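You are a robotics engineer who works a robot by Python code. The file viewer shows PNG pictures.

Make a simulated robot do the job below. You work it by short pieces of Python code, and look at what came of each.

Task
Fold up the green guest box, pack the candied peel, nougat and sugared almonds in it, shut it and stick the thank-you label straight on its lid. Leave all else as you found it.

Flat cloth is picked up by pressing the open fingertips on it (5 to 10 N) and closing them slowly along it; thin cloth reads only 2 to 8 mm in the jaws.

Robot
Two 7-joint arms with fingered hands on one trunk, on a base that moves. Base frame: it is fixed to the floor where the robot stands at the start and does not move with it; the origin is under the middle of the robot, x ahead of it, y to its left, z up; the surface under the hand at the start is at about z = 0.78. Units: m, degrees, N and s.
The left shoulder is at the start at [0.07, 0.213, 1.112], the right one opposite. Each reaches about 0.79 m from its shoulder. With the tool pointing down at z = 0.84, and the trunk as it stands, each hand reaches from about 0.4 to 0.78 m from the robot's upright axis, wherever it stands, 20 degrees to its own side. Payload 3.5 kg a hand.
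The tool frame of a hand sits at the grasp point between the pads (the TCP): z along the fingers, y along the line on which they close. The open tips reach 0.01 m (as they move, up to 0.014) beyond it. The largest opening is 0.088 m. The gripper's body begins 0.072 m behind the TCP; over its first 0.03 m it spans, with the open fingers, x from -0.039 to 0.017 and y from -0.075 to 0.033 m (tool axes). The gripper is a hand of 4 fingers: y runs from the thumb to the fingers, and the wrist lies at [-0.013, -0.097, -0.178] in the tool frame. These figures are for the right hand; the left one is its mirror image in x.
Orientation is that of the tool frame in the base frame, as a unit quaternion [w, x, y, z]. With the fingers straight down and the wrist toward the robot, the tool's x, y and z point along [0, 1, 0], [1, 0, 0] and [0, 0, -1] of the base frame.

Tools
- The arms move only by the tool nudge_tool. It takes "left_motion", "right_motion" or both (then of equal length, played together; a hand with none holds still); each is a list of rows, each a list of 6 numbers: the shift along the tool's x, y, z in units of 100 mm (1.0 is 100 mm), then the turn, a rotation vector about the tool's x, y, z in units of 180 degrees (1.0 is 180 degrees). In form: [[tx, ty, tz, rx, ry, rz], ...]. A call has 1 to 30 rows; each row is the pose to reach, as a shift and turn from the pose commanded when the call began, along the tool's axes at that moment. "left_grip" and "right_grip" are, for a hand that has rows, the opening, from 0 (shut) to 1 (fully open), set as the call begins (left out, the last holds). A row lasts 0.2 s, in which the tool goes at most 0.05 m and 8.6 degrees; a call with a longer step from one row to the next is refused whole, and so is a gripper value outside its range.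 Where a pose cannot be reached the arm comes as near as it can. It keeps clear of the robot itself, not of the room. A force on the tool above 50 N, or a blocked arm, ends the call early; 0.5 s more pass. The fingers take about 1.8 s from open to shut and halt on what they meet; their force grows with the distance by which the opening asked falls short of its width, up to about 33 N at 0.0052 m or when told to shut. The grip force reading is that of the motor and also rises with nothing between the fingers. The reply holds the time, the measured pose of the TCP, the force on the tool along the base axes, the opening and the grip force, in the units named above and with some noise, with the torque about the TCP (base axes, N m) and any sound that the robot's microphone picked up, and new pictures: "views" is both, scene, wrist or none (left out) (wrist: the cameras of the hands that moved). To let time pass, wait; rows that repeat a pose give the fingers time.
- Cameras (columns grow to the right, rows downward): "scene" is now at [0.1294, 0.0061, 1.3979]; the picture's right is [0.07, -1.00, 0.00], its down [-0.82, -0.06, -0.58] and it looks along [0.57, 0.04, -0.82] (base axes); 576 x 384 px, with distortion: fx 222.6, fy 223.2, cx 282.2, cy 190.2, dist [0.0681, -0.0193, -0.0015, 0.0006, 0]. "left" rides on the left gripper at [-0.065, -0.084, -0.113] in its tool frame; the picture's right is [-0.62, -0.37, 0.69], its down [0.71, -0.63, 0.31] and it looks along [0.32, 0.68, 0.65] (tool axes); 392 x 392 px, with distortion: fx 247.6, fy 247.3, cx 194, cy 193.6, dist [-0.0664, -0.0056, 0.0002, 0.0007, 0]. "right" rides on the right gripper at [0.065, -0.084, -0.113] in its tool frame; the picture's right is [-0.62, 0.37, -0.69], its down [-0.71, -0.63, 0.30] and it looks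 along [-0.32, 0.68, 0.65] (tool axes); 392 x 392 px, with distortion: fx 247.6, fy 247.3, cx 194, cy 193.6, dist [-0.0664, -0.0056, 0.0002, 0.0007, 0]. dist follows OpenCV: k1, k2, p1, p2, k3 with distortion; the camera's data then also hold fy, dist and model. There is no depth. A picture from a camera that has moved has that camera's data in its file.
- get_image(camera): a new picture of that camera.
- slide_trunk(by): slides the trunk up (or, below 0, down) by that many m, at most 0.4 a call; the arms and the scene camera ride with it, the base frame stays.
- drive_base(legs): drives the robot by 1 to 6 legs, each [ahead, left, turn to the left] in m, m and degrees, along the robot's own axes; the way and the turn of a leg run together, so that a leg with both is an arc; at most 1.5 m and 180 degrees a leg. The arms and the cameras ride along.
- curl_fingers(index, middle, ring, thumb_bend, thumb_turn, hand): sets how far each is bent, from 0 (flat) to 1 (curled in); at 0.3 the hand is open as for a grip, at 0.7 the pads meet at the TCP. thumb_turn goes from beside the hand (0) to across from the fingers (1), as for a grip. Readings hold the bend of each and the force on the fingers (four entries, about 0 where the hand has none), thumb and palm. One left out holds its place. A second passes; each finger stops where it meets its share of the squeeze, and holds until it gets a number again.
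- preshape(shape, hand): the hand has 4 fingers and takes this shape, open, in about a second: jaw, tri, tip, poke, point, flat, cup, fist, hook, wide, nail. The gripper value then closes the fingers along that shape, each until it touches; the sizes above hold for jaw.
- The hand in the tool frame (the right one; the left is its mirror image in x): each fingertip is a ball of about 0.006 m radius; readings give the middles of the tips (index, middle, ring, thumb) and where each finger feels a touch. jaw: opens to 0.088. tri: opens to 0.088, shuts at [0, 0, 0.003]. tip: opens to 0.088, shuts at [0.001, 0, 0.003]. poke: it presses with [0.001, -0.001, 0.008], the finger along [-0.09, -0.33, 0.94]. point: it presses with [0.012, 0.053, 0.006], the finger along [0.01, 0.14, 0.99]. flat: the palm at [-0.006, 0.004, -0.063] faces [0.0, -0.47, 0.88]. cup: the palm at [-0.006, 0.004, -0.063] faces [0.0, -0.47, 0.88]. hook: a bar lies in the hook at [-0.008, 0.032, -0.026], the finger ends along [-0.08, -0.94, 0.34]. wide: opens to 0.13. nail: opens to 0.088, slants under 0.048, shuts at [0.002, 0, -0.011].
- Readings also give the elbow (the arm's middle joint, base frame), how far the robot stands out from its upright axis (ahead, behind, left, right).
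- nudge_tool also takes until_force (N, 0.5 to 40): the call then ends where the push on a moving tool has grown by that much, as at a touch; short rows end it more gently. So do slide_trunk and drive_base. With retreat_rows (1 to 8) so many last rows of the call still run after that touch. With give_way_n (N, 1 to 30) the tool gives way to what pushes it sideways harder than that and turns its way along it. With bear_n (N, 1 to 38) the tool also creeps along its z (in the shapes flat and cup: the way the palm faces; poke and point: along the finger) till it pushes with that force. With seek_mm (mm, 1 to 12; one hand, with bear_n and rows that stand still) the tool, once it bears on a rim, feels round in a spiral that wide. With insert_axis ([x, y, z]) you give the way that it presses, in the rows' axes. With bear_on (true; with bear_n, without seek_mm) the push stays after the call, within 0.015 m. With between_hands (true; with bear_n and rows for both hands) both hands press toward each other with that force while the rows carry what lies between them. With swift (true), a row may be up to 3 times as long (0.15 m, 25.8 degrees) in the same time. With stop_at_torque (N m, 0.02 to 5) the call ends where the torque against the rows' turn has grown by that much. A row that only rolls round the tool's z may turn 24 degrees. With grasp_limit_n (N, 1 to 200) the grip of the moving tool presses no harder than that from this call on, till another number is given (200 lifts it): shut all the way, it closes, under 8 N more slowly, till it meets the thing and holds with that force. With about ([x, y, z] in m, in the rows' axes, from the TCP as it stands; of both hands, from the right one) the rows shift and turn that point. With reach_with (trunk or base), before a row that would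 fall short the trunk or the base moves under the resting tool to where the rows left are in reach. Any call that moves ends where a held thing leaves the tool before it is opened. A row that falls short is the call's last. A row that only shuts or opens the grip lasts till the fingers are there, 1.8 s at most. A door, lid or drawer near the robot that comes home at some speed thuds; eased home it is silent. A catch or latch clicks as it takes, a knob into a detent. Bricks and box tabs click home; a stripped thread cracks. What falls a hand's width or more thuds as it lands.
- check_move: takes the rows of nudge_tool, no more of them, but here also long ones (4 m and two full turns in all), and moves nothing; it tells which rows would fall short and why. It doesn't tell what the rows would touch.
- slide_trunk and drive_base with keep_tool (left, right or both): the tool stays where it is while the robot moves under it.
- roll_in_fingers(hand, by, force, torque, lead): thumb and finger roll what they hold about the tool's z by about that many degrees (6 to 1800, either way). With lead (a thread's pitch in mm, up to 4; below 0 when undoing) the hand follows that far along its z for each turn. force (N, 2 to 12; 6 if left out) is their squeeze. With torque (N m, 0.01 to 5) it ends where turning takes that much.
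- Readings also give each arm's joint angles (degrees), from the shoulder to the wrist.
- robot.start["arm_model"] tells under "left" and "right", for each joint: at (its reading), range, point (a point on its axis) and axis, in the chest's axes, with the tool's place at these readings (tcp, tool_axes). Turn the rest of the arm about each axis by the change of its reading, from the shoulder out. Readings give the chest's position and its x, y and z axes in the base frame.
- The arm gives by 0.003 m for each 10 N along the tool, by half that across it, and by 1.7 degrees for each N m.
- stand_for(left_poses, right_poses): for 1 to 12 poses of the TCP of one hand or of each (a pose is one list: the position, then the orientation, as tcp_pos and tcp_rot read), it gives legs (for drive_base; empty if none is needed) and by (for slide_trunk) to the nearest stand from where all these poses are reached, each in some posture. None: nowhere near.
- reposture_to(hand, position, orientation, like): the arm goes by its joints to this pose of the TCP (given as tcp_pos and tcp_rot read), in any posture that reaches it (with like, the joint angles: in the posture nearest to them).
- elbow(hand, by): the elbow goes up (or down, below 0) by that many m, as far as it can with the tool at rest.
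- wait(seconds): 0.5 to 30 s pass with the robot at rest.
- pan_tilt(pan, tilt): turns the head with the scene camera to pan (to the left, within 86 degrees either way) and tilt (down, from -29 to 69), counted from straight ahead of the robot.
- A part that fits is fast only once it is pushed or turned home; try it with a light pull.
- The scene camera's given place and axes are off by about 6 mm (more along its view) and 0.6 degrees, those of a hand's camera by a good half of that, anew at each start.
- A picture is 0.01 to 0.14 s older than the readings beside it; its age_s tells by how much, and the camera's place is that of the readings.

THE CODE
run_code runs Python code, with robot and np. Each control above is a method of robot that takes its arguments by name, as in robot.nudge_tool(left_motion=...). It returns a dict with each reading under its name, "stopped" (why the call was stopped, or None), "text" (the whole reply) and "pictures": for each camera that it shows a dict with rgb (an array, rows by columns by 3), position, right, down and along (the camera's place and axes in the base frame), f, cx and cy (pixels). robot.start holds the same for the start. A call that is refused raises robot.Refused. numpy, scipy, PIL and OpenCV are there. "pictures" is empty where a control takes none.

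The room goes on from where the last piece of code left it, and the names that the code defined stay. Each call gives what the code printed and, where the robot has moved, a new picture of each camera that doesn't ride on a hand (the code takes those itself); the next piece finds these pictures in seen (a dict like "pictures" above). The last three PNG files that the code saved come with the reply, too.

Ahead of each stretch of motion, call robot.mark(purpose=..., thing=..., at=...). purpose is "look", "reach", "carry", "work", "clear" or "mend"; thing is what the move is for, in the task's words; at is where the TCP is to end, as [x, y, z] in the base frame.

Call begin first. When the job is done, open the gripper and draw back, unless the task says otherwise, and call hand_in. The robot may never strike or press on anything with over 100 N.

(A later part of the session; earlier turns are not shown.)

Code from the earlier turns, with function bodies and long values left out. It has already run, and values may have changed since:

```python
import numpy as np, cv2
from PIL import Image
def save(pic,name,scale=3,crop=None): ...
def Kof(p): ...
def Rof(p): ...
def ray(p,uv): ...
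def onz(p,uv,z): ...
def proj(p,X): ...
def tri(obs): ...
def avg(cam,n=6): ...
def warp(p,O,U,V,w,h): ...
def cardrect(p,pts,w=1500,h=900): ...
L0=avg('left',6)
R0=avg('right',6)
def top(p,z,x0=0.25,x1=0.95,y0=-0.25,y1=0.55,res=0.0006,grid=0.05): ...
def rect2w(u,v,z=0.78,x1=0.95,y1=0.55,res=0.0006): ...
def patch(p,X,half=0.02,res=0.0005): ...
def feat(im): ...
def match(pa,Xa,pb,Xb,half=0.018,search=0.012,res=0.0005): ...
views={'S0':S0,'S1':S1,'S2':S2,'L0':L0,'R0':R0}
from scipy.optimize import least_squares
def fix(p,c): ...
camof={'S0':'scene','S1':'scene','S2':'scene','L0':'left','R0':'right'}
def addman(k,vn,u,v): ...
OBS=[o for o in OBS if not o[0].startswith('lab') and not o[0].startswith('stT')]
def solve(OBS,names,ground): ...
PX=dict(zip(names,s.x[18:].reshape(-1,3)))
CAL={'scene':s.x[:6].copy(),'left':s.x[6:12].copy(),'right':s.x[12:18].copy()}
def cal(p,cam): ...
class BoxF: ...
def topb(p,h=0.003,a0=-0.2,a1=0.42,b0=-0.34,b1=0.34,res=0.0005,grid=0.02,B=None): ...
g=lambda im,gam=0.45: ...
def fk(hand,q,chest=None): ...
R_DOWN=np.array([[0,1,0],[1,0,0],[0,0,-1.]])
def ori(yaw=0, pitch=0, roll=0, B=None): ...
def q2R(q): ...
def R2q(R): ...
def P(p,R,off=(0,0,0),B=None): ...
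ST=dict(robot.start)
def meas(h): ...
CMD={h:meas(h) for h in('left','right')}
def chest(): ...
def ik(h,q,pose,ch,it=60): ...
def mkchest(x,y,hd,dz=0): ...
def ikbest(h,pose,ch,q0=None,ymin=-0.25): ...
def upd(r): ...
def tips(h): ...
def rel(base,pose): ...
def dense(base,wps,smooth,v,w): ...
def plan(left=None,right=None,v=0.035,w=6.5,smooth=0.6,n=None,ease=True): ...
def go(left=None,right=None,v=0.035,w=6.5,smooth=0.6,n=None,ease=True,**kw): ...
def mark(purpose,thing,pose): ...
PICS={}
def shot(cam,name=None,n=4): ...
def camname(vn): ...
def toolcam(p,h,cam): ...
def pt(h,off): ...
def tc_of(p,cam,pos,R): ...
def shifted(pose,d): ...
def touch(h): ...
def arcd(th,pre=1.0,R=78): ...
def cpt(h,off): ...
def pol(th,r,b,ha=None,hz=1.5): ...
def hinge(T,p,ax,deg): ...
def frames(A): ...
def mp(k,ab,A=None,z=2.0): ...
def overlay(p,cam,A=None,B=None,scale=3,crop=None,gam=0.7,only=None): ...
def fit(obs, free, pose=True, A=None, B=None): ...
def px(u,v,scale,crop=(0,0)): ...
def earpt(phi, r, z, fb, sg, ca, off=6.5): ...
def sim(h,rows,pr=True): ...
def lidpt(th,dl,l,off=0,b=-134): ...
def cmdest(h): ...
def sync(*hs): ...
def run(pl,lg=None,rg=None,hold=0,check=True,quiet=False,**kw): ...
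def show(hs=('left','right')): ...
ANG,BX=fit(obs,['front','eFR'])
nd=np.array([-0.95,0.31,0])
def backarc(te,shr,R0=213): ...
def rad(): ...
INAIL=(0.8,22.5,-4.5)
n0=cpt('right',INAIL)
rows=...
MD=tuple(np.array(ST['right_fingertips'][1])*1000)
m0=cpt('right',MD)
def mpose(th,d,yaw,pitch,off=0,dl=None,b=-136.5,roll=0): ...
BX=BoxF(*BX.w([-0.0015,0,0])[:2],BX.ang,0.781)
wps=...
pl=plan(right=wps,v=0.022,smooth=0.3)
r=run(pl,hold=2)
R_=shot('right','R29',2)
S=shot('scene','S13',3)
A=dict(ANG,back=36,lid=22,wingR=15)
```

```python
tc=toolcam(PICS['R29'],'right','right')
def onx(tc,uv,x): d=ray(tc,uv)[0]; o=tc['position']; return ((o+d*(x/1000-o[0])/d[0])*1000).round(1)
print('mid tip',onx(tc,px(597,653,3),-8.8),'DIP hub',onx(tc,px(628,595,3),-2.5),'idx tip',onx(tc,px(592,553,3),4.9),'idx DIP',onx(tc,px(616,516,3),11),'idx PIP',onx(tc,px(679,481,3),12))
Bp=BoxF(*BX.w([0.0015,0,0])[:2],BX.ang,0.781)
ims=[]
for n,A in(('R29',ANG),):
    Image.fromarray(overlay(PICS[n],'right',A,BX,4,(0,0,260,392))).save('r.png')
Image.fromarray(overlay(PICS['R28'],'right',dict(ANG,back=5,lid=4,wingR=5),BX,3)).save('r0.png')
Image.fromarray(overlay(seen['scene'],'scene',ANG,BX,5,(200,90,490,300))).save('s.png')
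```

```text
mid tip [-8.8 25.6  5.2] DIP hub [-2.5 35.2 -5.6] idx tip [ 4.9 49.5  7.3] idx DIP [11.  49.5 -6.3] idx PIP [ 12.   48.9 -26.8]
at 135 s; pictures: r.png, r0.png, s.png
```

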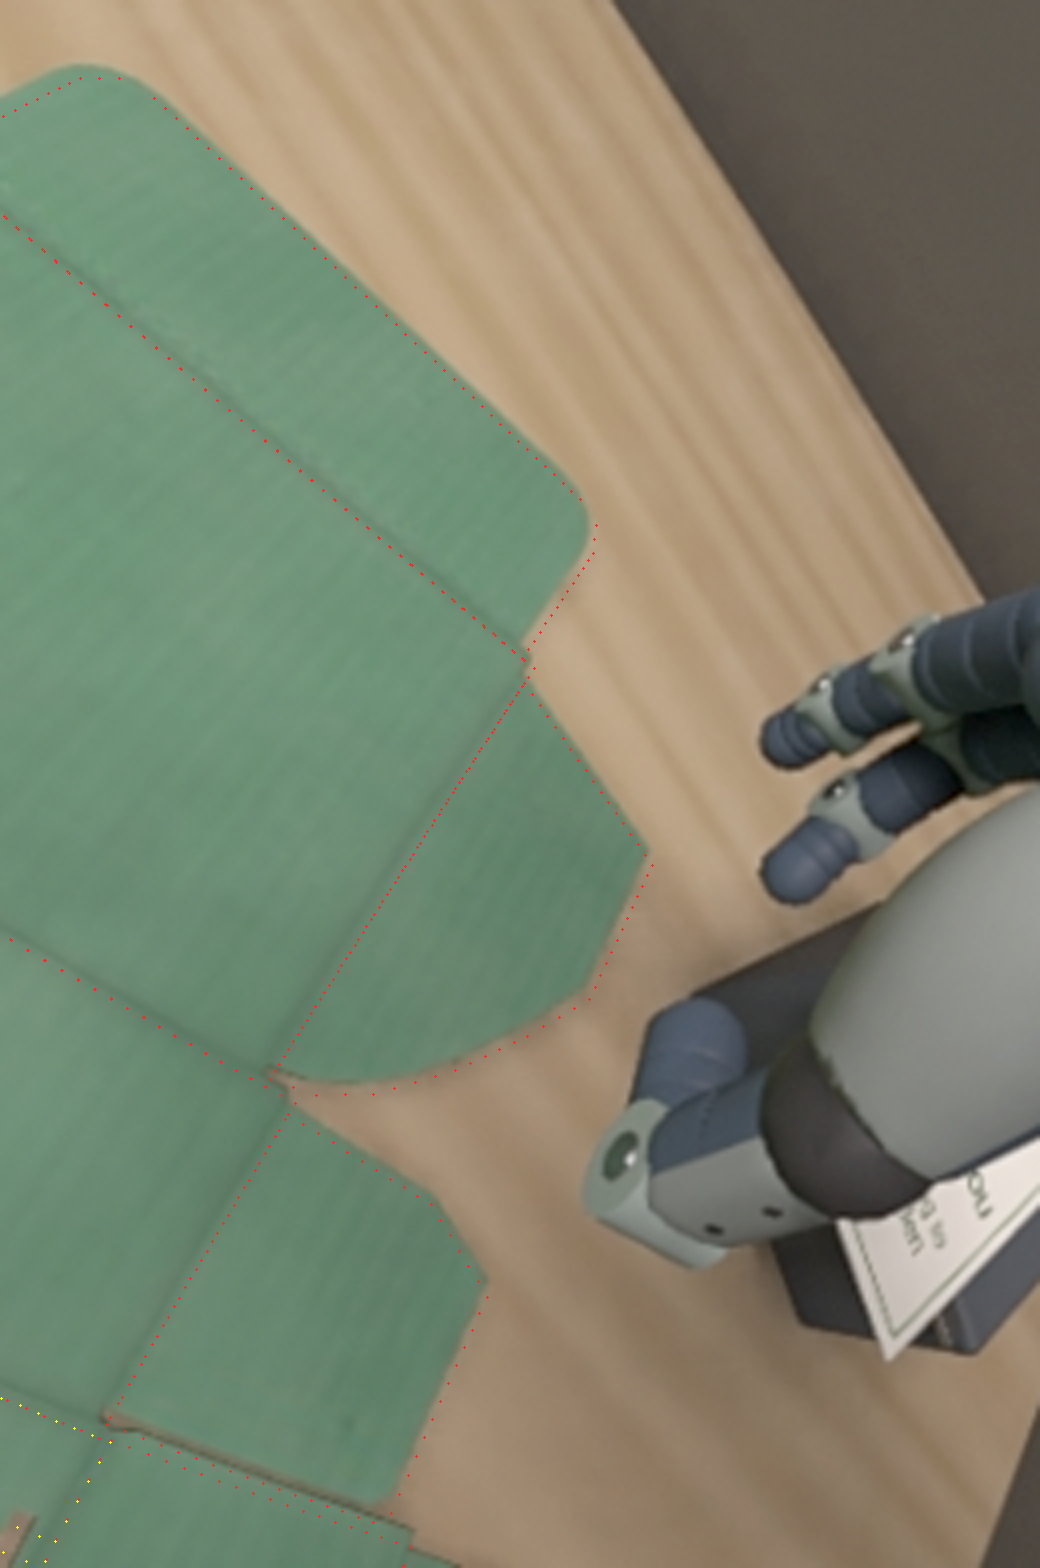

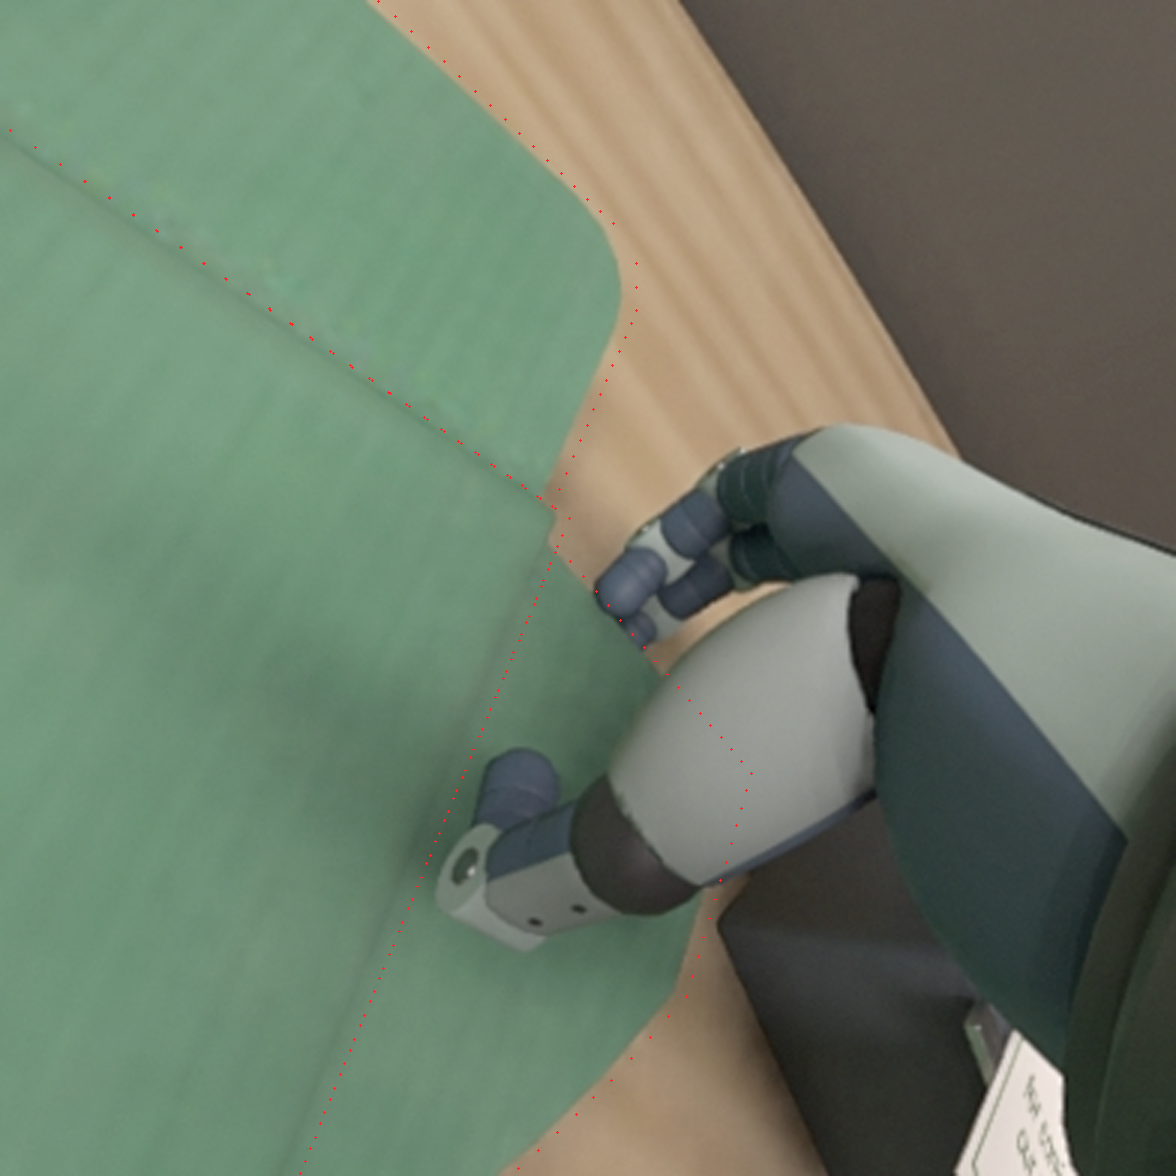

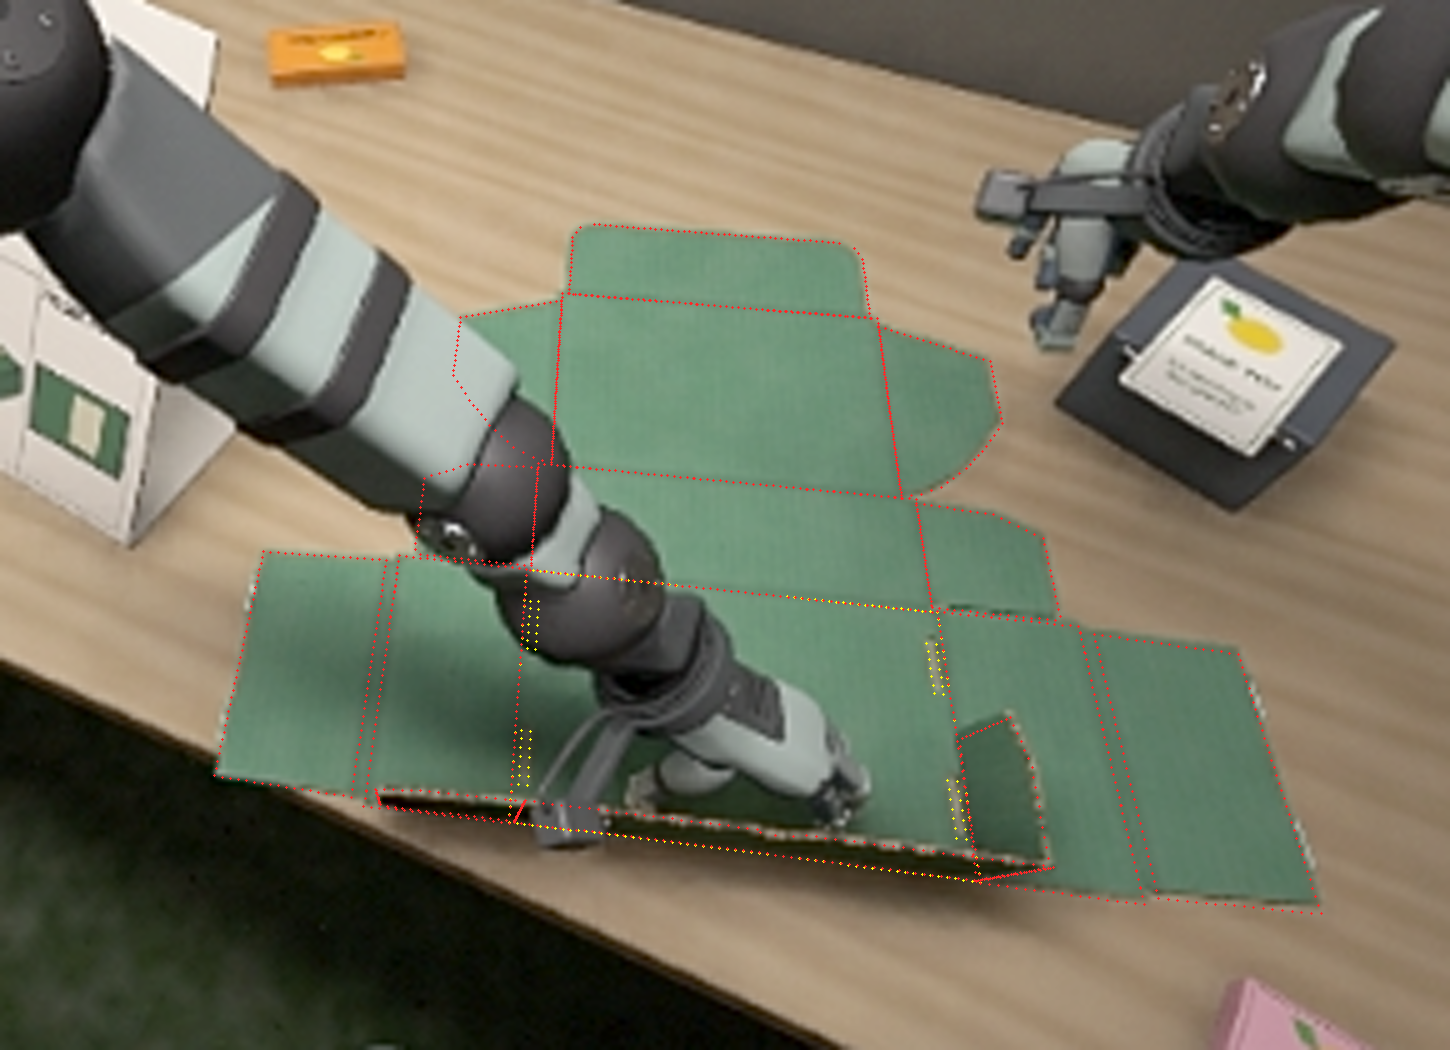

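```python
B0=BoxF(0.4967,0.1304,11.2,0.78); CAL0={k:v.copy() for k,v in CAL.items()}
for n in('R1','R2','L2','S4'): views[n]=PICS[n]; camof[n]=camname(n)
def addb(k,vn,u,v,a1,b1,res):
    X=B0.w([a1-(v+.5)*res,b1-(u+.5)*res,0.002]); OBS.append((k,vn,proj(fix(views[vn],CAL0[camof[vn]]),X)[0]))
OBS=[o for o in OBS if o[1] not in('R1','R2','L2','S4') and o[0] not in('hingeL','hingeR','notch','earLB2','earRB2','earLF2','earRF2','tuckL','tuckR','cornLB','cornLF','cornRF','lidL','lidR')]
for k,(u,v) in dict(slotLB=(204,138),slotLF=(206,345),earRF=(976,586),flapRF=(1209,417)).items(): addb(k,'R2',u,v,0.1,0.2,0.0004)
for k,(u,v) in dict(slotLB=(211,394),slotLF=(211,600),slotRB=(793,390),slotRF=(793,597),earRB=(986,143),standFL=(992,62)).items(): addb(k,'L2',u,v,0.2,0.2,0.0004)
for k,(u,v) in dict(wingL=(317,289),wingR=(1032,287),slotRB=(905,754),slotRF=(905,917),earRB=(1055,560),flapRB=(1240,693),flapRF=(1240,977),earRF=(1057,1107),standFL=(1063,493),standFR=(1259,621),labBL=(1131,442),labBR=(1293,548)).items(): addb(k,'R1',u,v,0.42,0.34,0.0005)
for k,(u,v) in dict(slotLF=(475,488),slotRB=(913,415),flapLB=(207,288),flapLF=(151,493),wingR=(1003,127),earRB=(1043,293),flapRB=(1239,409),earLF=(302,629),labTL=(1210,93),labTR=(1354,155),labBL=(1108,211),labBR=(1258,289),stTL=(1191,57),stTR=(1411,156),standFL=(1045,248),standFR=(1246,357),cardB=(197,235)).items(): OBS.append((k,'S4',np.array(px(u,v,6,(220,110)))))
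for k,(u,v) in dict(labBL=(262,134),labBR=(328,106)).items(): pass
def toolpic(h):
    nom={'right':([0.065,-0.084,-0.113],),'left':([-0.065,-0.084,-0.113],)}
    q=dict(views['R0' if h=='right' else 'L0']); pos=np.array(robot.start[h+'_tcp_pos']); R=R_DOWN
    return q
TCP0={}
for h,n in(('right','R0'),('left','L0')):
    ps=np.array([l[h+'_tcp_pos'] for l in [robot.start]]); TCP0[h]=None
# nominal camera in tool frame: mean over the pictures taken at rest
def nomcam(h,pairs):
    out=[]
    for pic,(pos,R) in pairs:
        out.append(np.r_[R.T@(pic['position']-pos),(Rof(pic)@R).ravel()])
    m=np.mean(out,0); q=dict(pairs[0][0]); q['position']=m[:3]; q['right'],q['down'],q['along']=m[3:].reshape(3,3); return q
NC={'right':nomcam('right',[(PICS['R29'],meas('right')),(R0,(np.array([0.53,-0.1865,1.0268]),R_DOWN))]),'left':nomcam('left',[(L0,(np.array([0.492,0.207,1.0795]),R_DOWN))])}
for h in NC: print(h,NC[h]['position'].round(4),NC[h]['along'].round(3))
FT=[('right',(4.8,48.8,2.6),px(503,445,2.5)),('right',(-9,49.3,2.4),px(531,483,2.5)),('right',(-22.1,50.5,-0.2),px(565,508,2.5)),('right',(-8.8,21.6,3.8),px(596,654,3)),('right',(4.9,42.1,2.6),px(591,555,3)),('right',(0.6,24,-10.5),px(513,498,2.5)),('right',(0.8,-26.5,-10.9),px(431,660,2.5)),
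('left',(-5.4,48.9,2.1),px(461,468,2.5)),('left',(8.4,50.2,2.8),px(433,503,2.5)),('left',(22.9,49,-0.1),px(397,529,2.5)),('left',(-5.4,30,3.2),px(488,513,2.5)),('left',(9.4,30.2,3.5),px(456,547,2.5)),('left',(23.2,31.1,-0.2),px(417,575,2.5))]
names=sorted(set(o[0] for o in OBS if sum(1 for q in OBS if q[0]==o[0])>1))
flat=[k for k in names if k[:4] in('slot','flap','wing') or k[:3]=='ear']
X0=np.array([PX[k] for k in names]); vns=list(views)
def res(x):
    c={'scene':x[:6],'left':x[6:12],'right':x[12:18]}; X=x[18:18+3*len(names)].reshape(-1,3); dv=x[18+3*len(names):].reshape(-1,6)
    V={vn:fix(views[vn],c[camof[vn]]+dv[i]) for i,vn in enumerate(vns)}
    r=[(proj(V[vn],X[names.index(k)])[0]-uv)/0.35 for k,vn,uv in OBS if k in names]
    r+=[(proj(fix(NC[h],c[h]),np.array(t)/1000)[0]-uv)/1.3 for h,t,uv in FT]
    r+=[x[:3]/np.array([.005,.005,.01]),x[3:6]/0.008,x[6:9]/0.003,x[9:12]/0.005,x[12:15]/0.003,x[15:18]/0.005,(dv[:,:3]/0.0004).ravel(),(dv[:,3:]/0.001).ravel()]
    r.append(np.array([(X[names.index(k),2]-0.7828)/0.0005 for k in flat]))
    return np.concatenate(r)
s2=least_squares(res,np.r_[CAL0['scene'],np.zeros(12),X0.ravel(),np.zeros(6*len(vns))],loss='soft_l1',x_scale=0.001)
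print(s2.cost,len(s2.fun)); print((s2.x[:18].reshape(3,6)*[1000,1000,1000,57.3,57.3,57.3]).round(2))
n0_=sum(1 for o in OBS if o[0] in names); print((s2.fun[2*n0_:2*n0_+2*len(FT)].reshape(-1,2)*1.3).round(1).tolist())
PX2=dict(zip(names,s2.x[18:18+3*len(names)].reshape(-1,3)))
for k in names: print(k,PX2[k].round(4),(B0.b(PX2[k])*1000).round(1))
```

```text
right [ 0.0654 -0.0843 -0.1126] [-0.323  0.682  0.656]
left [-0.0659 -0.0841 -0.111 ] [0.323 0.683 0.656]
53.7816626983384 370
[[ 9.51  1.58 16.66  0.54  0.04 -0.05]
 [-1.54 -1.57  2.16 -0.17  0.21  0.15]
 [ 2.62  4.52  1.7  -0.14 -0.07 -0.02]]
[[-0.3, 1.7], [-0.0, -0.8], [-0.6, -0.7], [-0.9, -0.0], [0.6, 0.0], [0.4, 1.0], [-0.3, -0.1], [-0.7, -0.2], [-0.5, -1.8], [0.5, 1.0], [-0.9, -0.9], [-0.9, 0.1], [-1.0, -0.2]]
cardB [0.542  0.4372 0.7895] [104.  292.2   9.5]
earLB [0.5943 0.3427 0.7828] [137.  189.3   2.8]
earLF [0.3276 0.2886 0.7828] [-135.2  188.     2.8]
earRB [ 0.6679 -0.0282  0.7829] [ 137.1 -188.9    2.9]
earRF [ 0.4016 -0.0828  0.7826] [-134.7 -190.7    2.6]
flapLB [0.5123 0.4201 0.7828] [ 71.6 281.2   2.8]
flapLF [0.3731 0.392  0.7828] [-70.5 280.6   2.8]
flapRB [ 0.6227 -0.1325  0.7827] [  72.5 -282.4    2.7]
flapRF [ 0.4836 -0.1594  0.7829] [ -69.1 -281.7    2.9]
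labBL [ 0.6635 -0.0323  0.855 ] [ 132. -192.   75.]
labBR [ 0.6344 -0.1038  0.8551] [  89.6 -256.5   75.1]
labTL [ 0.7687 -0.0742  0.8565] [ 227.1 -253.5   76.5]
labTR [ 0.7454 -0.1461  0.853 ] [ 190.3 -319.6   73. ]
slotLB [0.5149 0.2504 0.783 ] [ 41.2 114.2   3. ]
slotLF [0.4355 0.2348 0.7827] [-39.7 114.3   2.7]
slotRB [0.5598 0.026  0.7829] [  41.6 -114.7    2.9]
slotRF [0.4801 0.0102 0.783 ] [ -39.6 -114.7    3. ]
stTL [ 0.8013 -0.0656  0.8537] [ 260.8 -251.5   73.7]
stTR [ 0.7591 -0.1745  0.8525] [ 198.1 -350.    72.5]
standFL [ 0.7032 -0.027   0.7822] [ 171.9 -194.5    2.2]
standFR [ 0.6609 -0.1369  0.7796] [ 109.2 -294.1   -0.4]
wingL [0.7296 0.3579 0.7828] [272.6 177.9   2.8]
wingR [0.7993 0.009  0.7828] [ 273.3 -177.9    2.8]
at 135 s; pictures: none, as the robot has not moved
```

```python
CAL={'scene':s2.x[:6].copy(),'left':s2.x[6:12].copy(),'right':s2.x[12:18].copy()}
sync('left','right')
Rl=ori(-68,2.5,0); Lh=P([18,38,13],Rl)
IX=(0.8,25.0,-10.2); Rw=ori(-18,-3.8)
mark('mend','green guest box lid wing',P([303,-126,45],Rw,IX))
p0=meas('left')
pl=plan(left=[shifted(p0,[5,0,12]),P([0,30,26],Rl),P([18,38,20],Rl),Lh],right=[P([260,-128,110],ori(-14,-3),IX),P([303,-126,48],Rw,IX)],v=0.022,smooth=0.3)
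sim('left',pl['left']); sim('right',pl['right'])
r=run(pl,rg=0.42); print(ST['right_shape'],ST['right_fingertips'],ST['right_bend'])
r=robot.curl_fingers(middle=0.0,hand='right'); upd(r)
sync('left')
r=run({'left':[CMD['left']]*5},bear_n=16,bear_on=True)
print(ST['right_shape'],ST['right_fingertips'],ST['right_bend'])
R_=shot('right','R30',3)
Image.fromarray(topb(cal(R_,'right'),0.002,0.2,0.36,-0.22,-0.04,0.0002,0.01)).save('t0.png')
```

```text
left sim: maxerr 0.0003 minmargin 26 elbow y range 0.407 0.428 end q [108.   7.  45. 110.  12.  18. -58.]
right sim: maxerr 0.0001 minmargin 21 elbow y range -0.037 0.006 end q [105.  -2.   6.  52.  13. -20.   4.]
t 137.8 stopped: None
  left tcp [18.9 38.9 11.6] err [ 0.9  0.9 -1.4] F [ 1.3 -0.9  0.4] mF None w 0.0807 ff [0.0, 0.0, 0.0, 0.0, 0.0, 0.0] q [109.   6.  45. 110.  13.  18. -57.] elb [0.3  0.42 1.19]
     tips [[33.2, -9.3, 11.1], [46.5, -3.7, 9.7], [59.7, 0.0, 12.4], [0.1, 85.0, 9.1]] touch None
  right tcp [ 280.  -119.5   39.6] err [ 1.6 -0.6  0.1] F [ 0.4  0.1 -0.8] mF None w 0.0367 ff [0.1, 0.0, 0.0, 0.0, 0.0, 0.0] q [106.  -2.   6.  53.  13. -19.   4.] elb [0.38 0.01 1.16]
     tips [[303.5, -125.8, 49.3], [277.8, -126.3, 79.7], [270.3, -138.8, 85.0], [257.2, -111.4, 52.1]] touch None
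nail [[0.0011, 0.0236, -0.0114], [-0.0071, -0.0028, -0.04], [-0.0212, -0.0066, -0.0451], [0.0008, -0.025, -0.0108]] [0.62, 0.93, 0.95, 0.42, 1.0]
t 141.0 stopped: None
  left tcp [20.2 38.3  8.9] err [-0.2  0.6  5. ] F [-0.8  3.2 16.5] mF [-0.96  2.06 14.02] w 0.0807 ff [0.1, 10.7, 0.0, 0.1, 6.6, 0.1] q [108.   6.  44. 110.  12.  19. -57.] elb [0.3  0.42 1.18]
     tips [[34.6, -9.8, 9.1], [47.1, -2.8, 8.2], [61.1, -0.4, 10.5], [1.3, 85.7, 6.2]] touch [None, [46.5, -8.0, 0.6], None, [-1.5, 87.7, 2.3]]
fingers [[0.0011, 0.0243, -0.0112], [-0.0087, 0.0754, -0.008], [-0.0212, -0.0066, -0.0451], [0.0008, -0.025, -0.0108]] [0.62, 0.12, 0.95, 0.41, 1.0]
at 142 s; pictures: scene, t0.png
```

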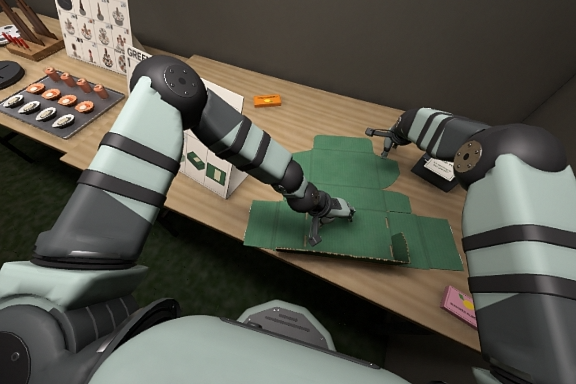

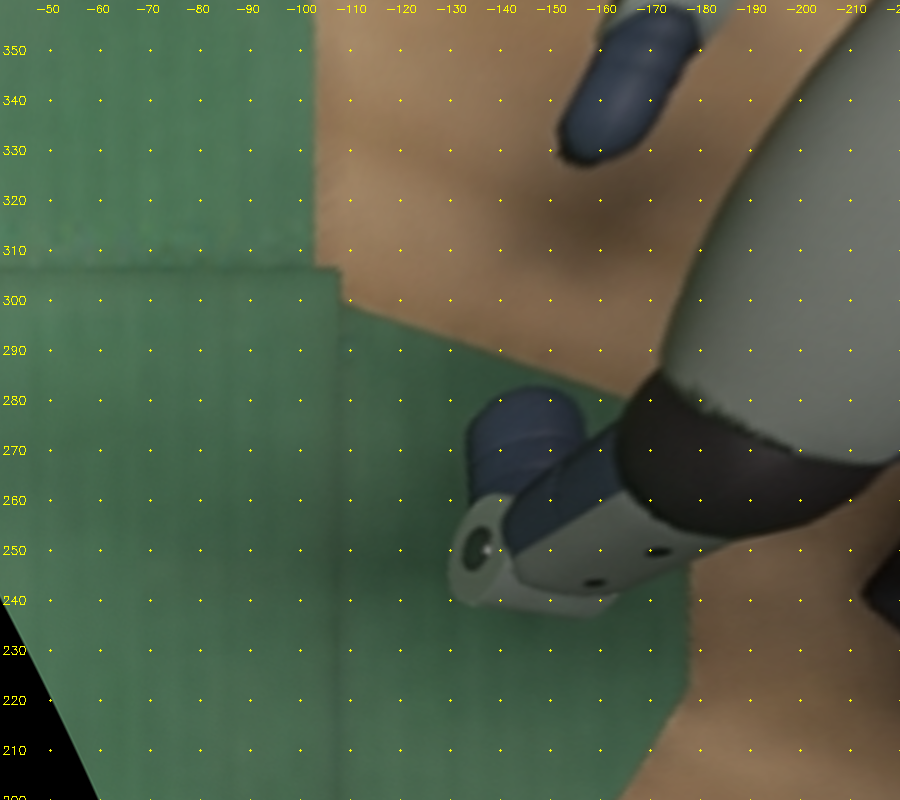

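```python
BX=BoxF(*BX.w([0.0008,0.0006,0])[:2],BX.ang,0.781)
def edist(i=0): c=BX.b(tips('right')[i])*1000; return (c[0]-298.7)*0.947+(c[1]+108.5)*(-0.32)
IX=(1.1,24.3,-11.2); Rw=ori(-18,-6)
r=go(right=[P([302.5,-126.5,9],Rw,IX)],v=0.015,quiet=True)
r=run({'right':[CMD['right']]*5},bear_n=2.5)
base=CMD['right']; D=edist()-3.9+5.0; print('dist',edist(),ST['right_fingertips'])
mark('work','green guest box lid wing',shifted(base,nd*D))
r=run({'right':[shifted(base,nd*D*f) for f in (0.25,0.5,0.7,0.85,1)]},hold=2,bear_n=2.5); print('dist',edist())
ok=not r['stopped'] and ST['right_finger forces'][4]<0.4
if ok:
    n0=cpt('right',INAIL)
    rows=[P(n0+backarc(te,s_,216)+[0,0.3*min(s_,2.5),0],ori(-18,p),INAIL) for te,s_,p in((0.1,0.7,-6.3),(0.3,1.2,-6.8),(0.8,1.4,-7.5),(1.8,1.4,-8),(3.3,1.4,-9),(5.3,1.5,-10),(7.3,1.6,-11))]
    mark('work','green guest box back wall',rows[-1])
    r=run({'right':rows},hold=2)
    if not r['stopped']: rad()
    if not r['stopped'] and ST['right_finger forces'][0]>1.5 and BX.b(tips('right')[0])[2]>0.027:
        r=robot.curl_fingers(middle=0.6,hand='right'); upd(r)
        r=robot.wait(seconds=1.6); upd(r); print(ST['right_fingertips'],ST['right_bend'],ST.get('right_touch')); show(['right']); rad(); print(edist(1))
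R_=shot('right','R31',1); save(g(R_['rgb'],0.7),'r.png',5,(120,120,320,320))
```

```text
t 147.3 stopped: None
  right tcp [ 279.2 -119.3   -2.5] err [-0.1  0.1  0.5] F [-0.8  0.5  1.6] mF [0.06 0.14 0.38] w 0.034 ff [0.7, 0.7, 0.0, 0.0, 0.0, 0.0] q [ 96.  -2.   6.  42.  12. -23.   4.] elb [0.38 0.01 1.12]
     tips [[303.7, -125.9, 6.1], [362.4, -155.5, 4.1], [271.0, -138.9, 43.1], [256.8, -111.4, 10.8]] touch [[301.6, -122.2, -1.1], [362.7, -155.5, -1.0], None, None]
dist 10.295844039940183 [[0.0011, 0.0243, -0.0112], [-0.0095, 0.0891, -0.0159], [-0.0212, -0.0066, -0.0451], [0.0008, -0.025, -0.0108]]
t 149.1 stopped: None
  right tcp [ 270.9 -116.9   -3. ] err [ 0.7 -0.1  0.8] F [ 4.1 -0.3  2.6] mF [ 4.1  -0.9   2.25] w 0.0371 ff [4.3, 0.2, 0.1, 0.0, 0.1, 0.0] q [100.  -2.   6.  49.  12. -19.   4.] elb [0.38 0.01 1.13]
     tips [[298.3, -124.1, 5.2], [354.1, -153.1, 3.9], [262.5, -136.5, 42.5], [248.4, -109.0, 10.3]] touch [[294.5, -123.4, 0.7], None, None, None]
dist 4.6366985228932265
t 151.2 stopped: None
  right tcp [ 266.  -115.5   25.8] err [-0.8  0.6  0.3] F [ 3.5 -2.3  0.1] mF [ 4.1  -1.92  0.26] w 0.0387 ff [4.9, 0.1, 0.0, 0.1, 0.1, 0.0] q [102.  -2.   6.  46.  13. -29.   4.] elb [0.39 0.   1.14]
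     tips [[295.0, -125.2, 29.8], [349.0, -152.6, 25.7], [261.5, -136.3, 71.3], [244.9, -107.8, 41.2]] touch [[290.6, -126.4, 24.8], None, None, None]
ball r 219.8 ang 7.4 radial 4.1 tang -0.27 lat -1.9
[[0.0016, 0.0252, -0.0103], [-0.0101, 0.0165, 0.0043], [-0.0212, -0.0066, -0.0451], [0.0008, -0.025, -0.0108]] [0.61, 0.6, 0.95, 0.41, 1.0] [[-0.0001, 0.0257, -0.0146], None, None, None]
t 154.2 stopped: None
  right tcp [ 264.3 -115.1   26.3] err [-2.5  1.   0.8] F [ 0.7  0.5 -0.2] mF [ 2.8  -1.42 -0.37] w 0.0354 ff [1.0, 0.0, 0.0, 0.0, 0.0, 0.0] q [102.  -2.   6.  46.  13. -29.   4.] elb [0.38 0.   1.15]
     tips [[290.2, -121.9, 31.5], [275.7, -129.5, 18.9], [259.8, -135.8, 71.9], [243.2, -107.3, 41.7]] touch [[290.9, -123.9, 35.7], None, None, None]
ball r 215.3 ang 8.0 radial 2.7 tang -0.76 lat -1.4
-15.026852151690315
at 154 s; pictures: scene, r.png
```

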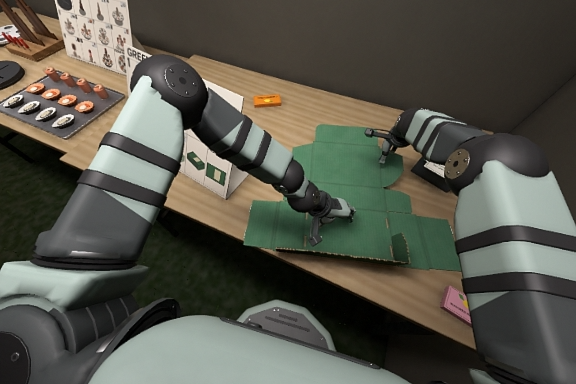

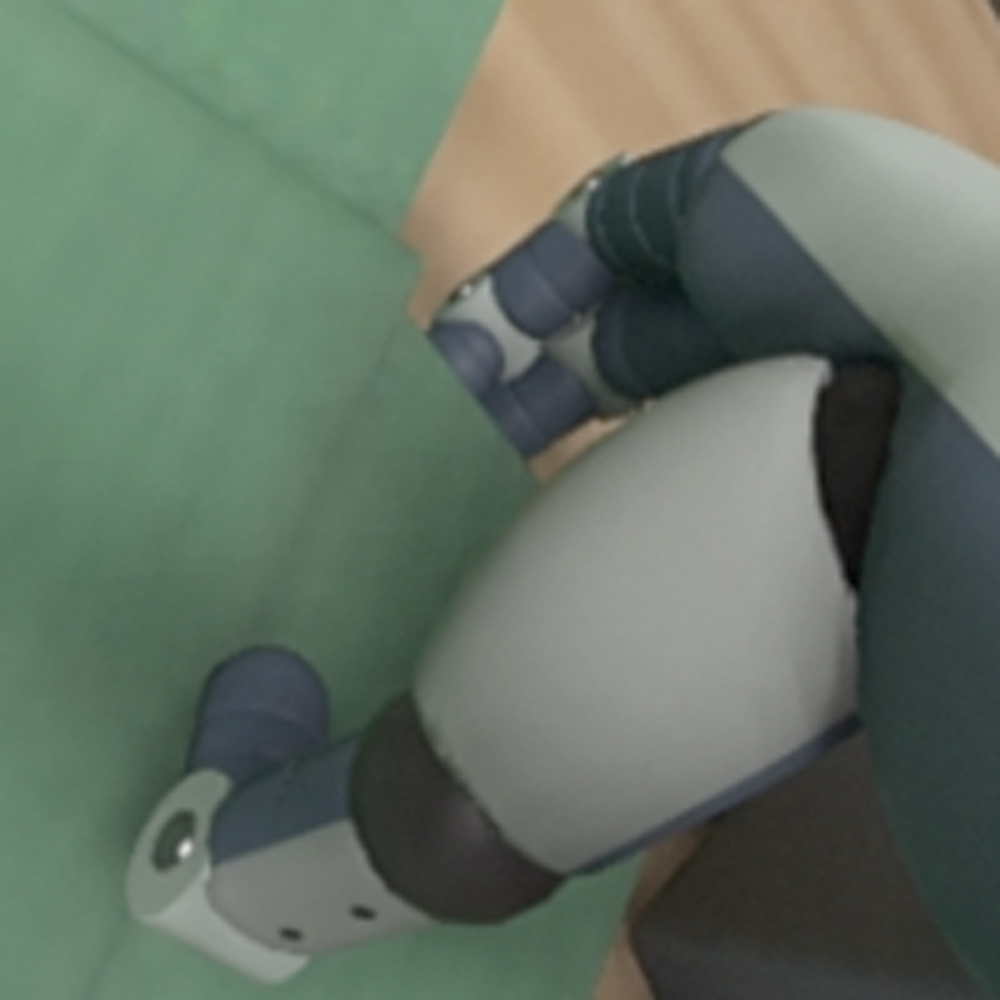

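```python
IX=(1.6,25.2,-10.3)
CMD['right']=(CMD['right'][0]+BX.R@np.array([-0.002,0.0008,0.0006]),CMD['right'][1])
i0=cpt('right',IX); print(i0)
def ipose(te,r_,yaw,pitch,b=-122,roll=0): t=np.radians(te); return P([77+r_*np.cos(t),b,1.5+r_*np.sin(t)],ori(yaw,pitch,roll),IX)
def stage(wps,v=0.009):
    pl=plan(right=wps,v=v,smooth=0.2); r=run(pl,hold=2,quiet=True)
    c=BX.b(tips('right'))*1000; F=np.array(ST['right_mean force'])@BX.R; t=np.arctan2(c[0,2]-1.5,c[0,0]-77)
    T=touch('right'); 
    print('stop',r['stopped'],'idx r %.1f te %.1f  Frad %.1f Ftan %.2f Flat %.1f'%(np.hypot(c[0,2]-1.5,c[0,0]-77),np.degrees(t),F[0]*np.cos(t)+F[2]*np.sin(t),-F[0]*np.sin(t)+F[2]*np.cos(t),F[1]),'ff',ST['right_finger forces'],'touch-rel',None if T is None else [None if x is None else (np.array(x)-c[i]).round(1).tolist() for i,x in enumerate(T)])
    return (not r['stopped']) and sum(ST['right_finger forces'][:2])>0.5
mark('work','green guest box back wall',ipose(30,207,-18,-11))
ok=stage([ipose(9,213.3,-18,-11),ipose(12,212.6,-18,-11),ipose(15,212,-18,-11)])
if ok: ok=stage([ipose(18,211.2,-18,-11),ipose(22,210.2,-18,-11)])
R_=shot('right','R32',2); S=shot('scene','S14',3)
A=dict(ANG,back=14,lid=12,wingR=5)
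Image.fromarray(overlay(R_,'right',A,BX,3)).save('r.png'); Image.fromarray(overlay(S,'scene',A,BX,5,(200,90,490,300))).save('s.png')
```

```text
[ 290.70378885 -122.05169476   31.40668591]
stop None idx r 211.9 te 14.5  Frad 0.7 Ftan -1.05 Flat 0.1 ff [1.0, 0.0, 0.1, 0.0, 0.1, 0.1] touch-rel [[0.4, -2.6, 5.0], None, None, None]
stop None idx r 209.2 te 21.7  Frad 0.9 Ftan -1.21 Flat -0.6 ff [1.1, 0.1, 0.0, 0.0, 0.0, 0.1] touch-rel [[-1.0, -1.3, 4.0], None, None, None]
at 159 s; pictures: scene, r.png, s.png
```

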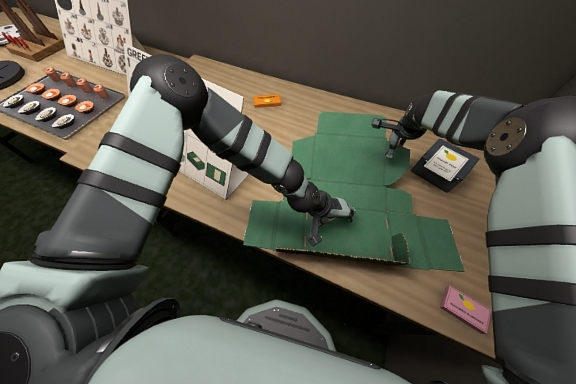

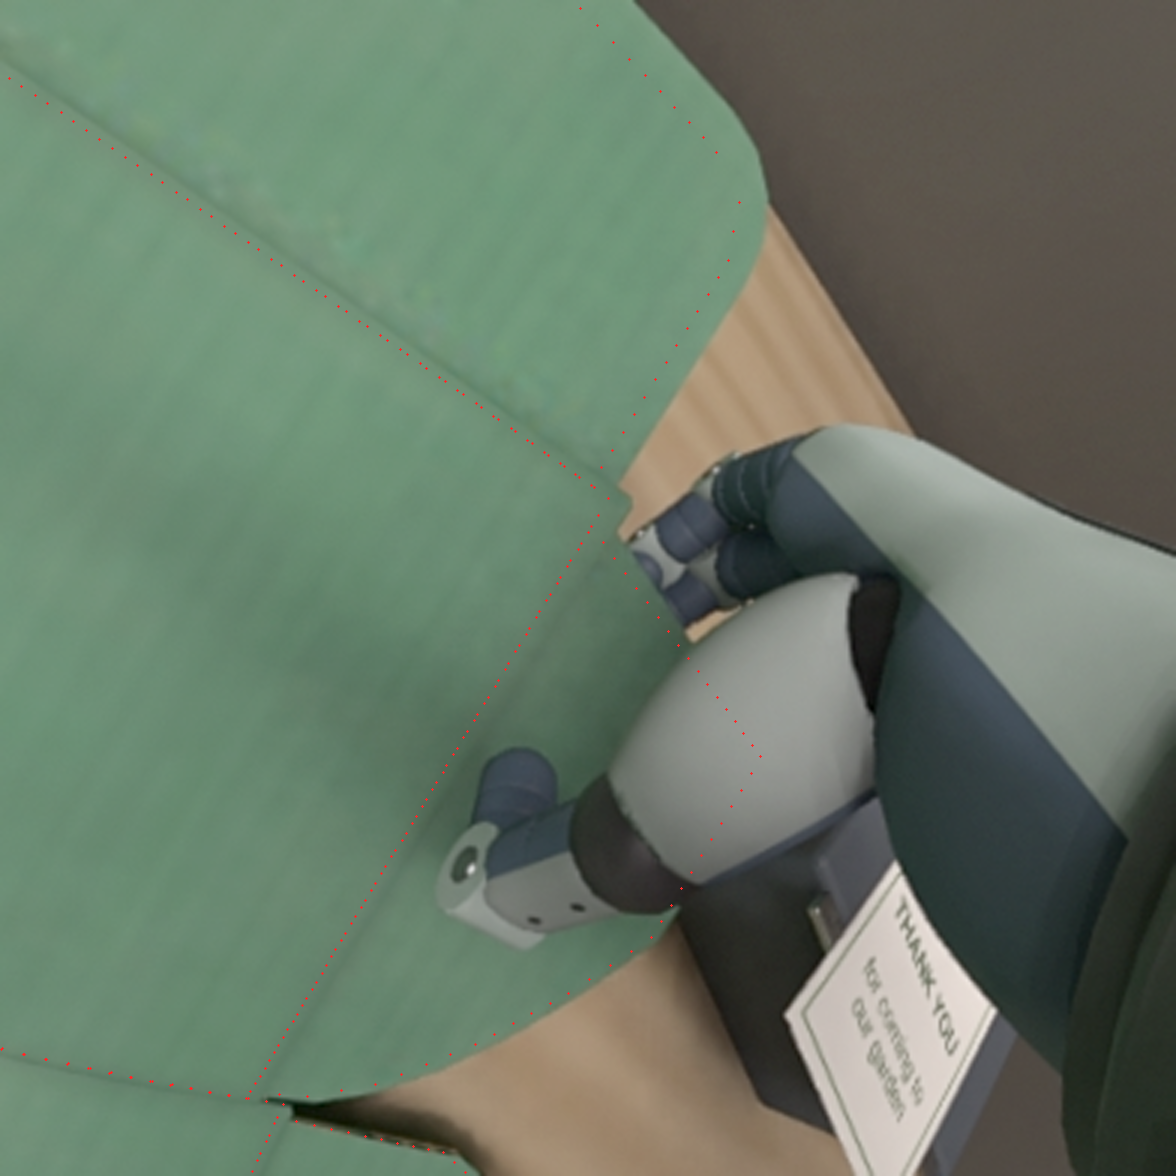

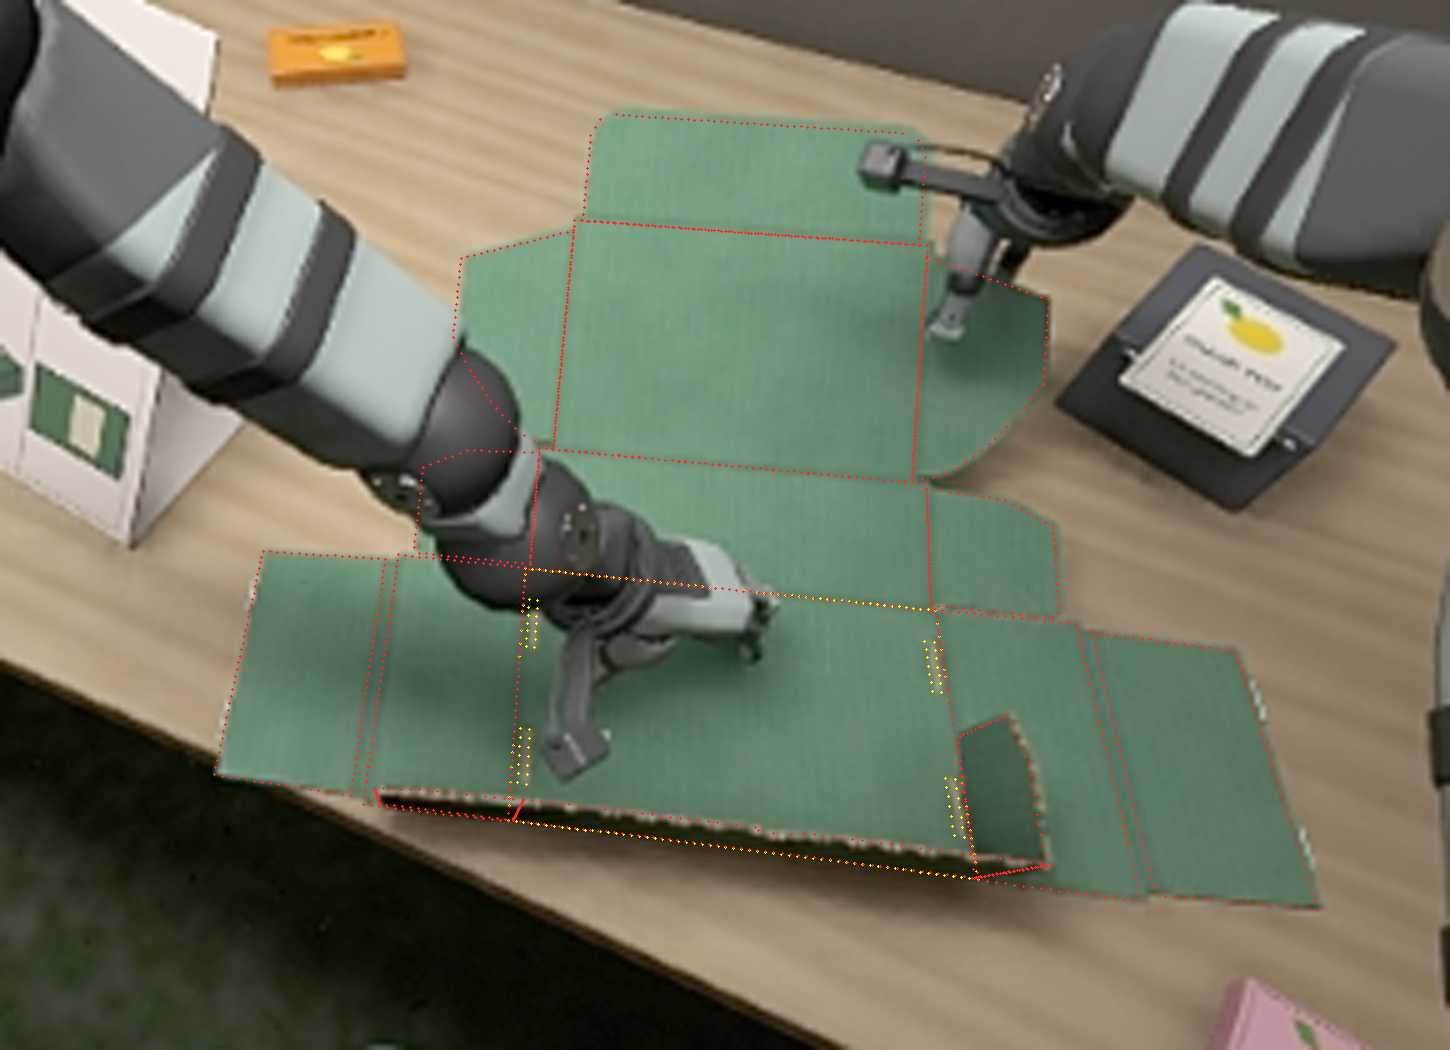

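```python
mark('work','green guest box back wall',ipose(62,194,-12,-6))
ok=stage([ipose(26,208.3,-18,-11),ipose(31,206,-18,-11),ipose(35,204.2,-17,-11)],0.011)
if ok: ok=stage([ipose(41,201.5,-16,-11),ipose(48,198.5,-15,-10)],0.012)
if ok: ok=stage([ipose(55,196,-13,-8),ipose(62,194,-12,-6)],0.014)
R_=shot('right','R33',2); S=shot('scene','S15',3)
A=dict(ANG,back=46,lid=26,wingR=3)
Image.fromarray(overlay(R_,'right',A,BX,3)).save('r.png'); Image.fromarray(overlay(S,'scene',A,BX,5,(200,70,490,300))).save('s.png'); show()
```

```text
stop None idx r 203.3 te 34.7  Frad 0.9 Ftan -1.77 Flat -0.2 ff [1.8, 1.3, 0.1, 0.1, 0.0, 0.0] touch-rel [[1.3, -3.4, 0.2], [-3.2, -0.3, 4.2], None, None]
stop None idx r 199.6 te 48.2  Frad 2.0 Ftan -1.87 Flat 0.2 ff [0.1, 3.4, 1.2, 0.1, 0.0, 0.1] touch-rel [None, [-3.2, 1.5, 2.9], [23.5, -8.6, -28.2], None]
stop None idx r 195.8 te 62.0  Frad 5.0 Ftan -2.04 Flat -1.0 ff [0.0, 10.0, 10.8, 0.0, 0.0, 0.1] touch-rel [None, [-3.1, 0.8, 1.9], [23.6, -6.3, -26.1], None]
t 165.0 stopped: None
  left tcp [18.  36.5  9.1] err [-1.6 -0.7  5.2] F [-1.1  2.2 16.4] mF [-1.57  2.36 16.07] w 0.0779 ff [0.1, 7.4, 0.0, 0.1, 8.5, 0.1] q [109.   6.  44. 109.  12.  19. -57.] elb [0.3  0.42 1.18]
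     tips [[32.3, -11.7, 8.8], [46.3, -6.6, 7.0], [58.8, -2.3, 10.3], [-0.8, 81.9, 6.4]] touch [None, [44.0, -9.8, 1.7], None, [-6.3, 86.1, 1.3]]
  right tcp [ 145.1 -120.4  166.1] err [ 2.9 -2.2  0.9] F [ 4.4 -0.6  2.9] mF [ 4.16 -0.96  3.47] w 0.0344 ff [0.0, 10.0, 10.8, 0.0, 0.0, 0.1] q [144.   5.   7. 102.  12. -10.  -0.] elb [ 0.29 -0.05  1.33]
     tips [[169.0, -124.5, 174.3], [160.1, -135.0, 161.3], [139.1, -141.2, 214.0], [122.0, -114.4, 179.3]] touch [None, [157.0, -134.2, 163.2], [162.7, -147.5, 187.9], None]
at 166 s; pictures: scene, r.png, s.png
```

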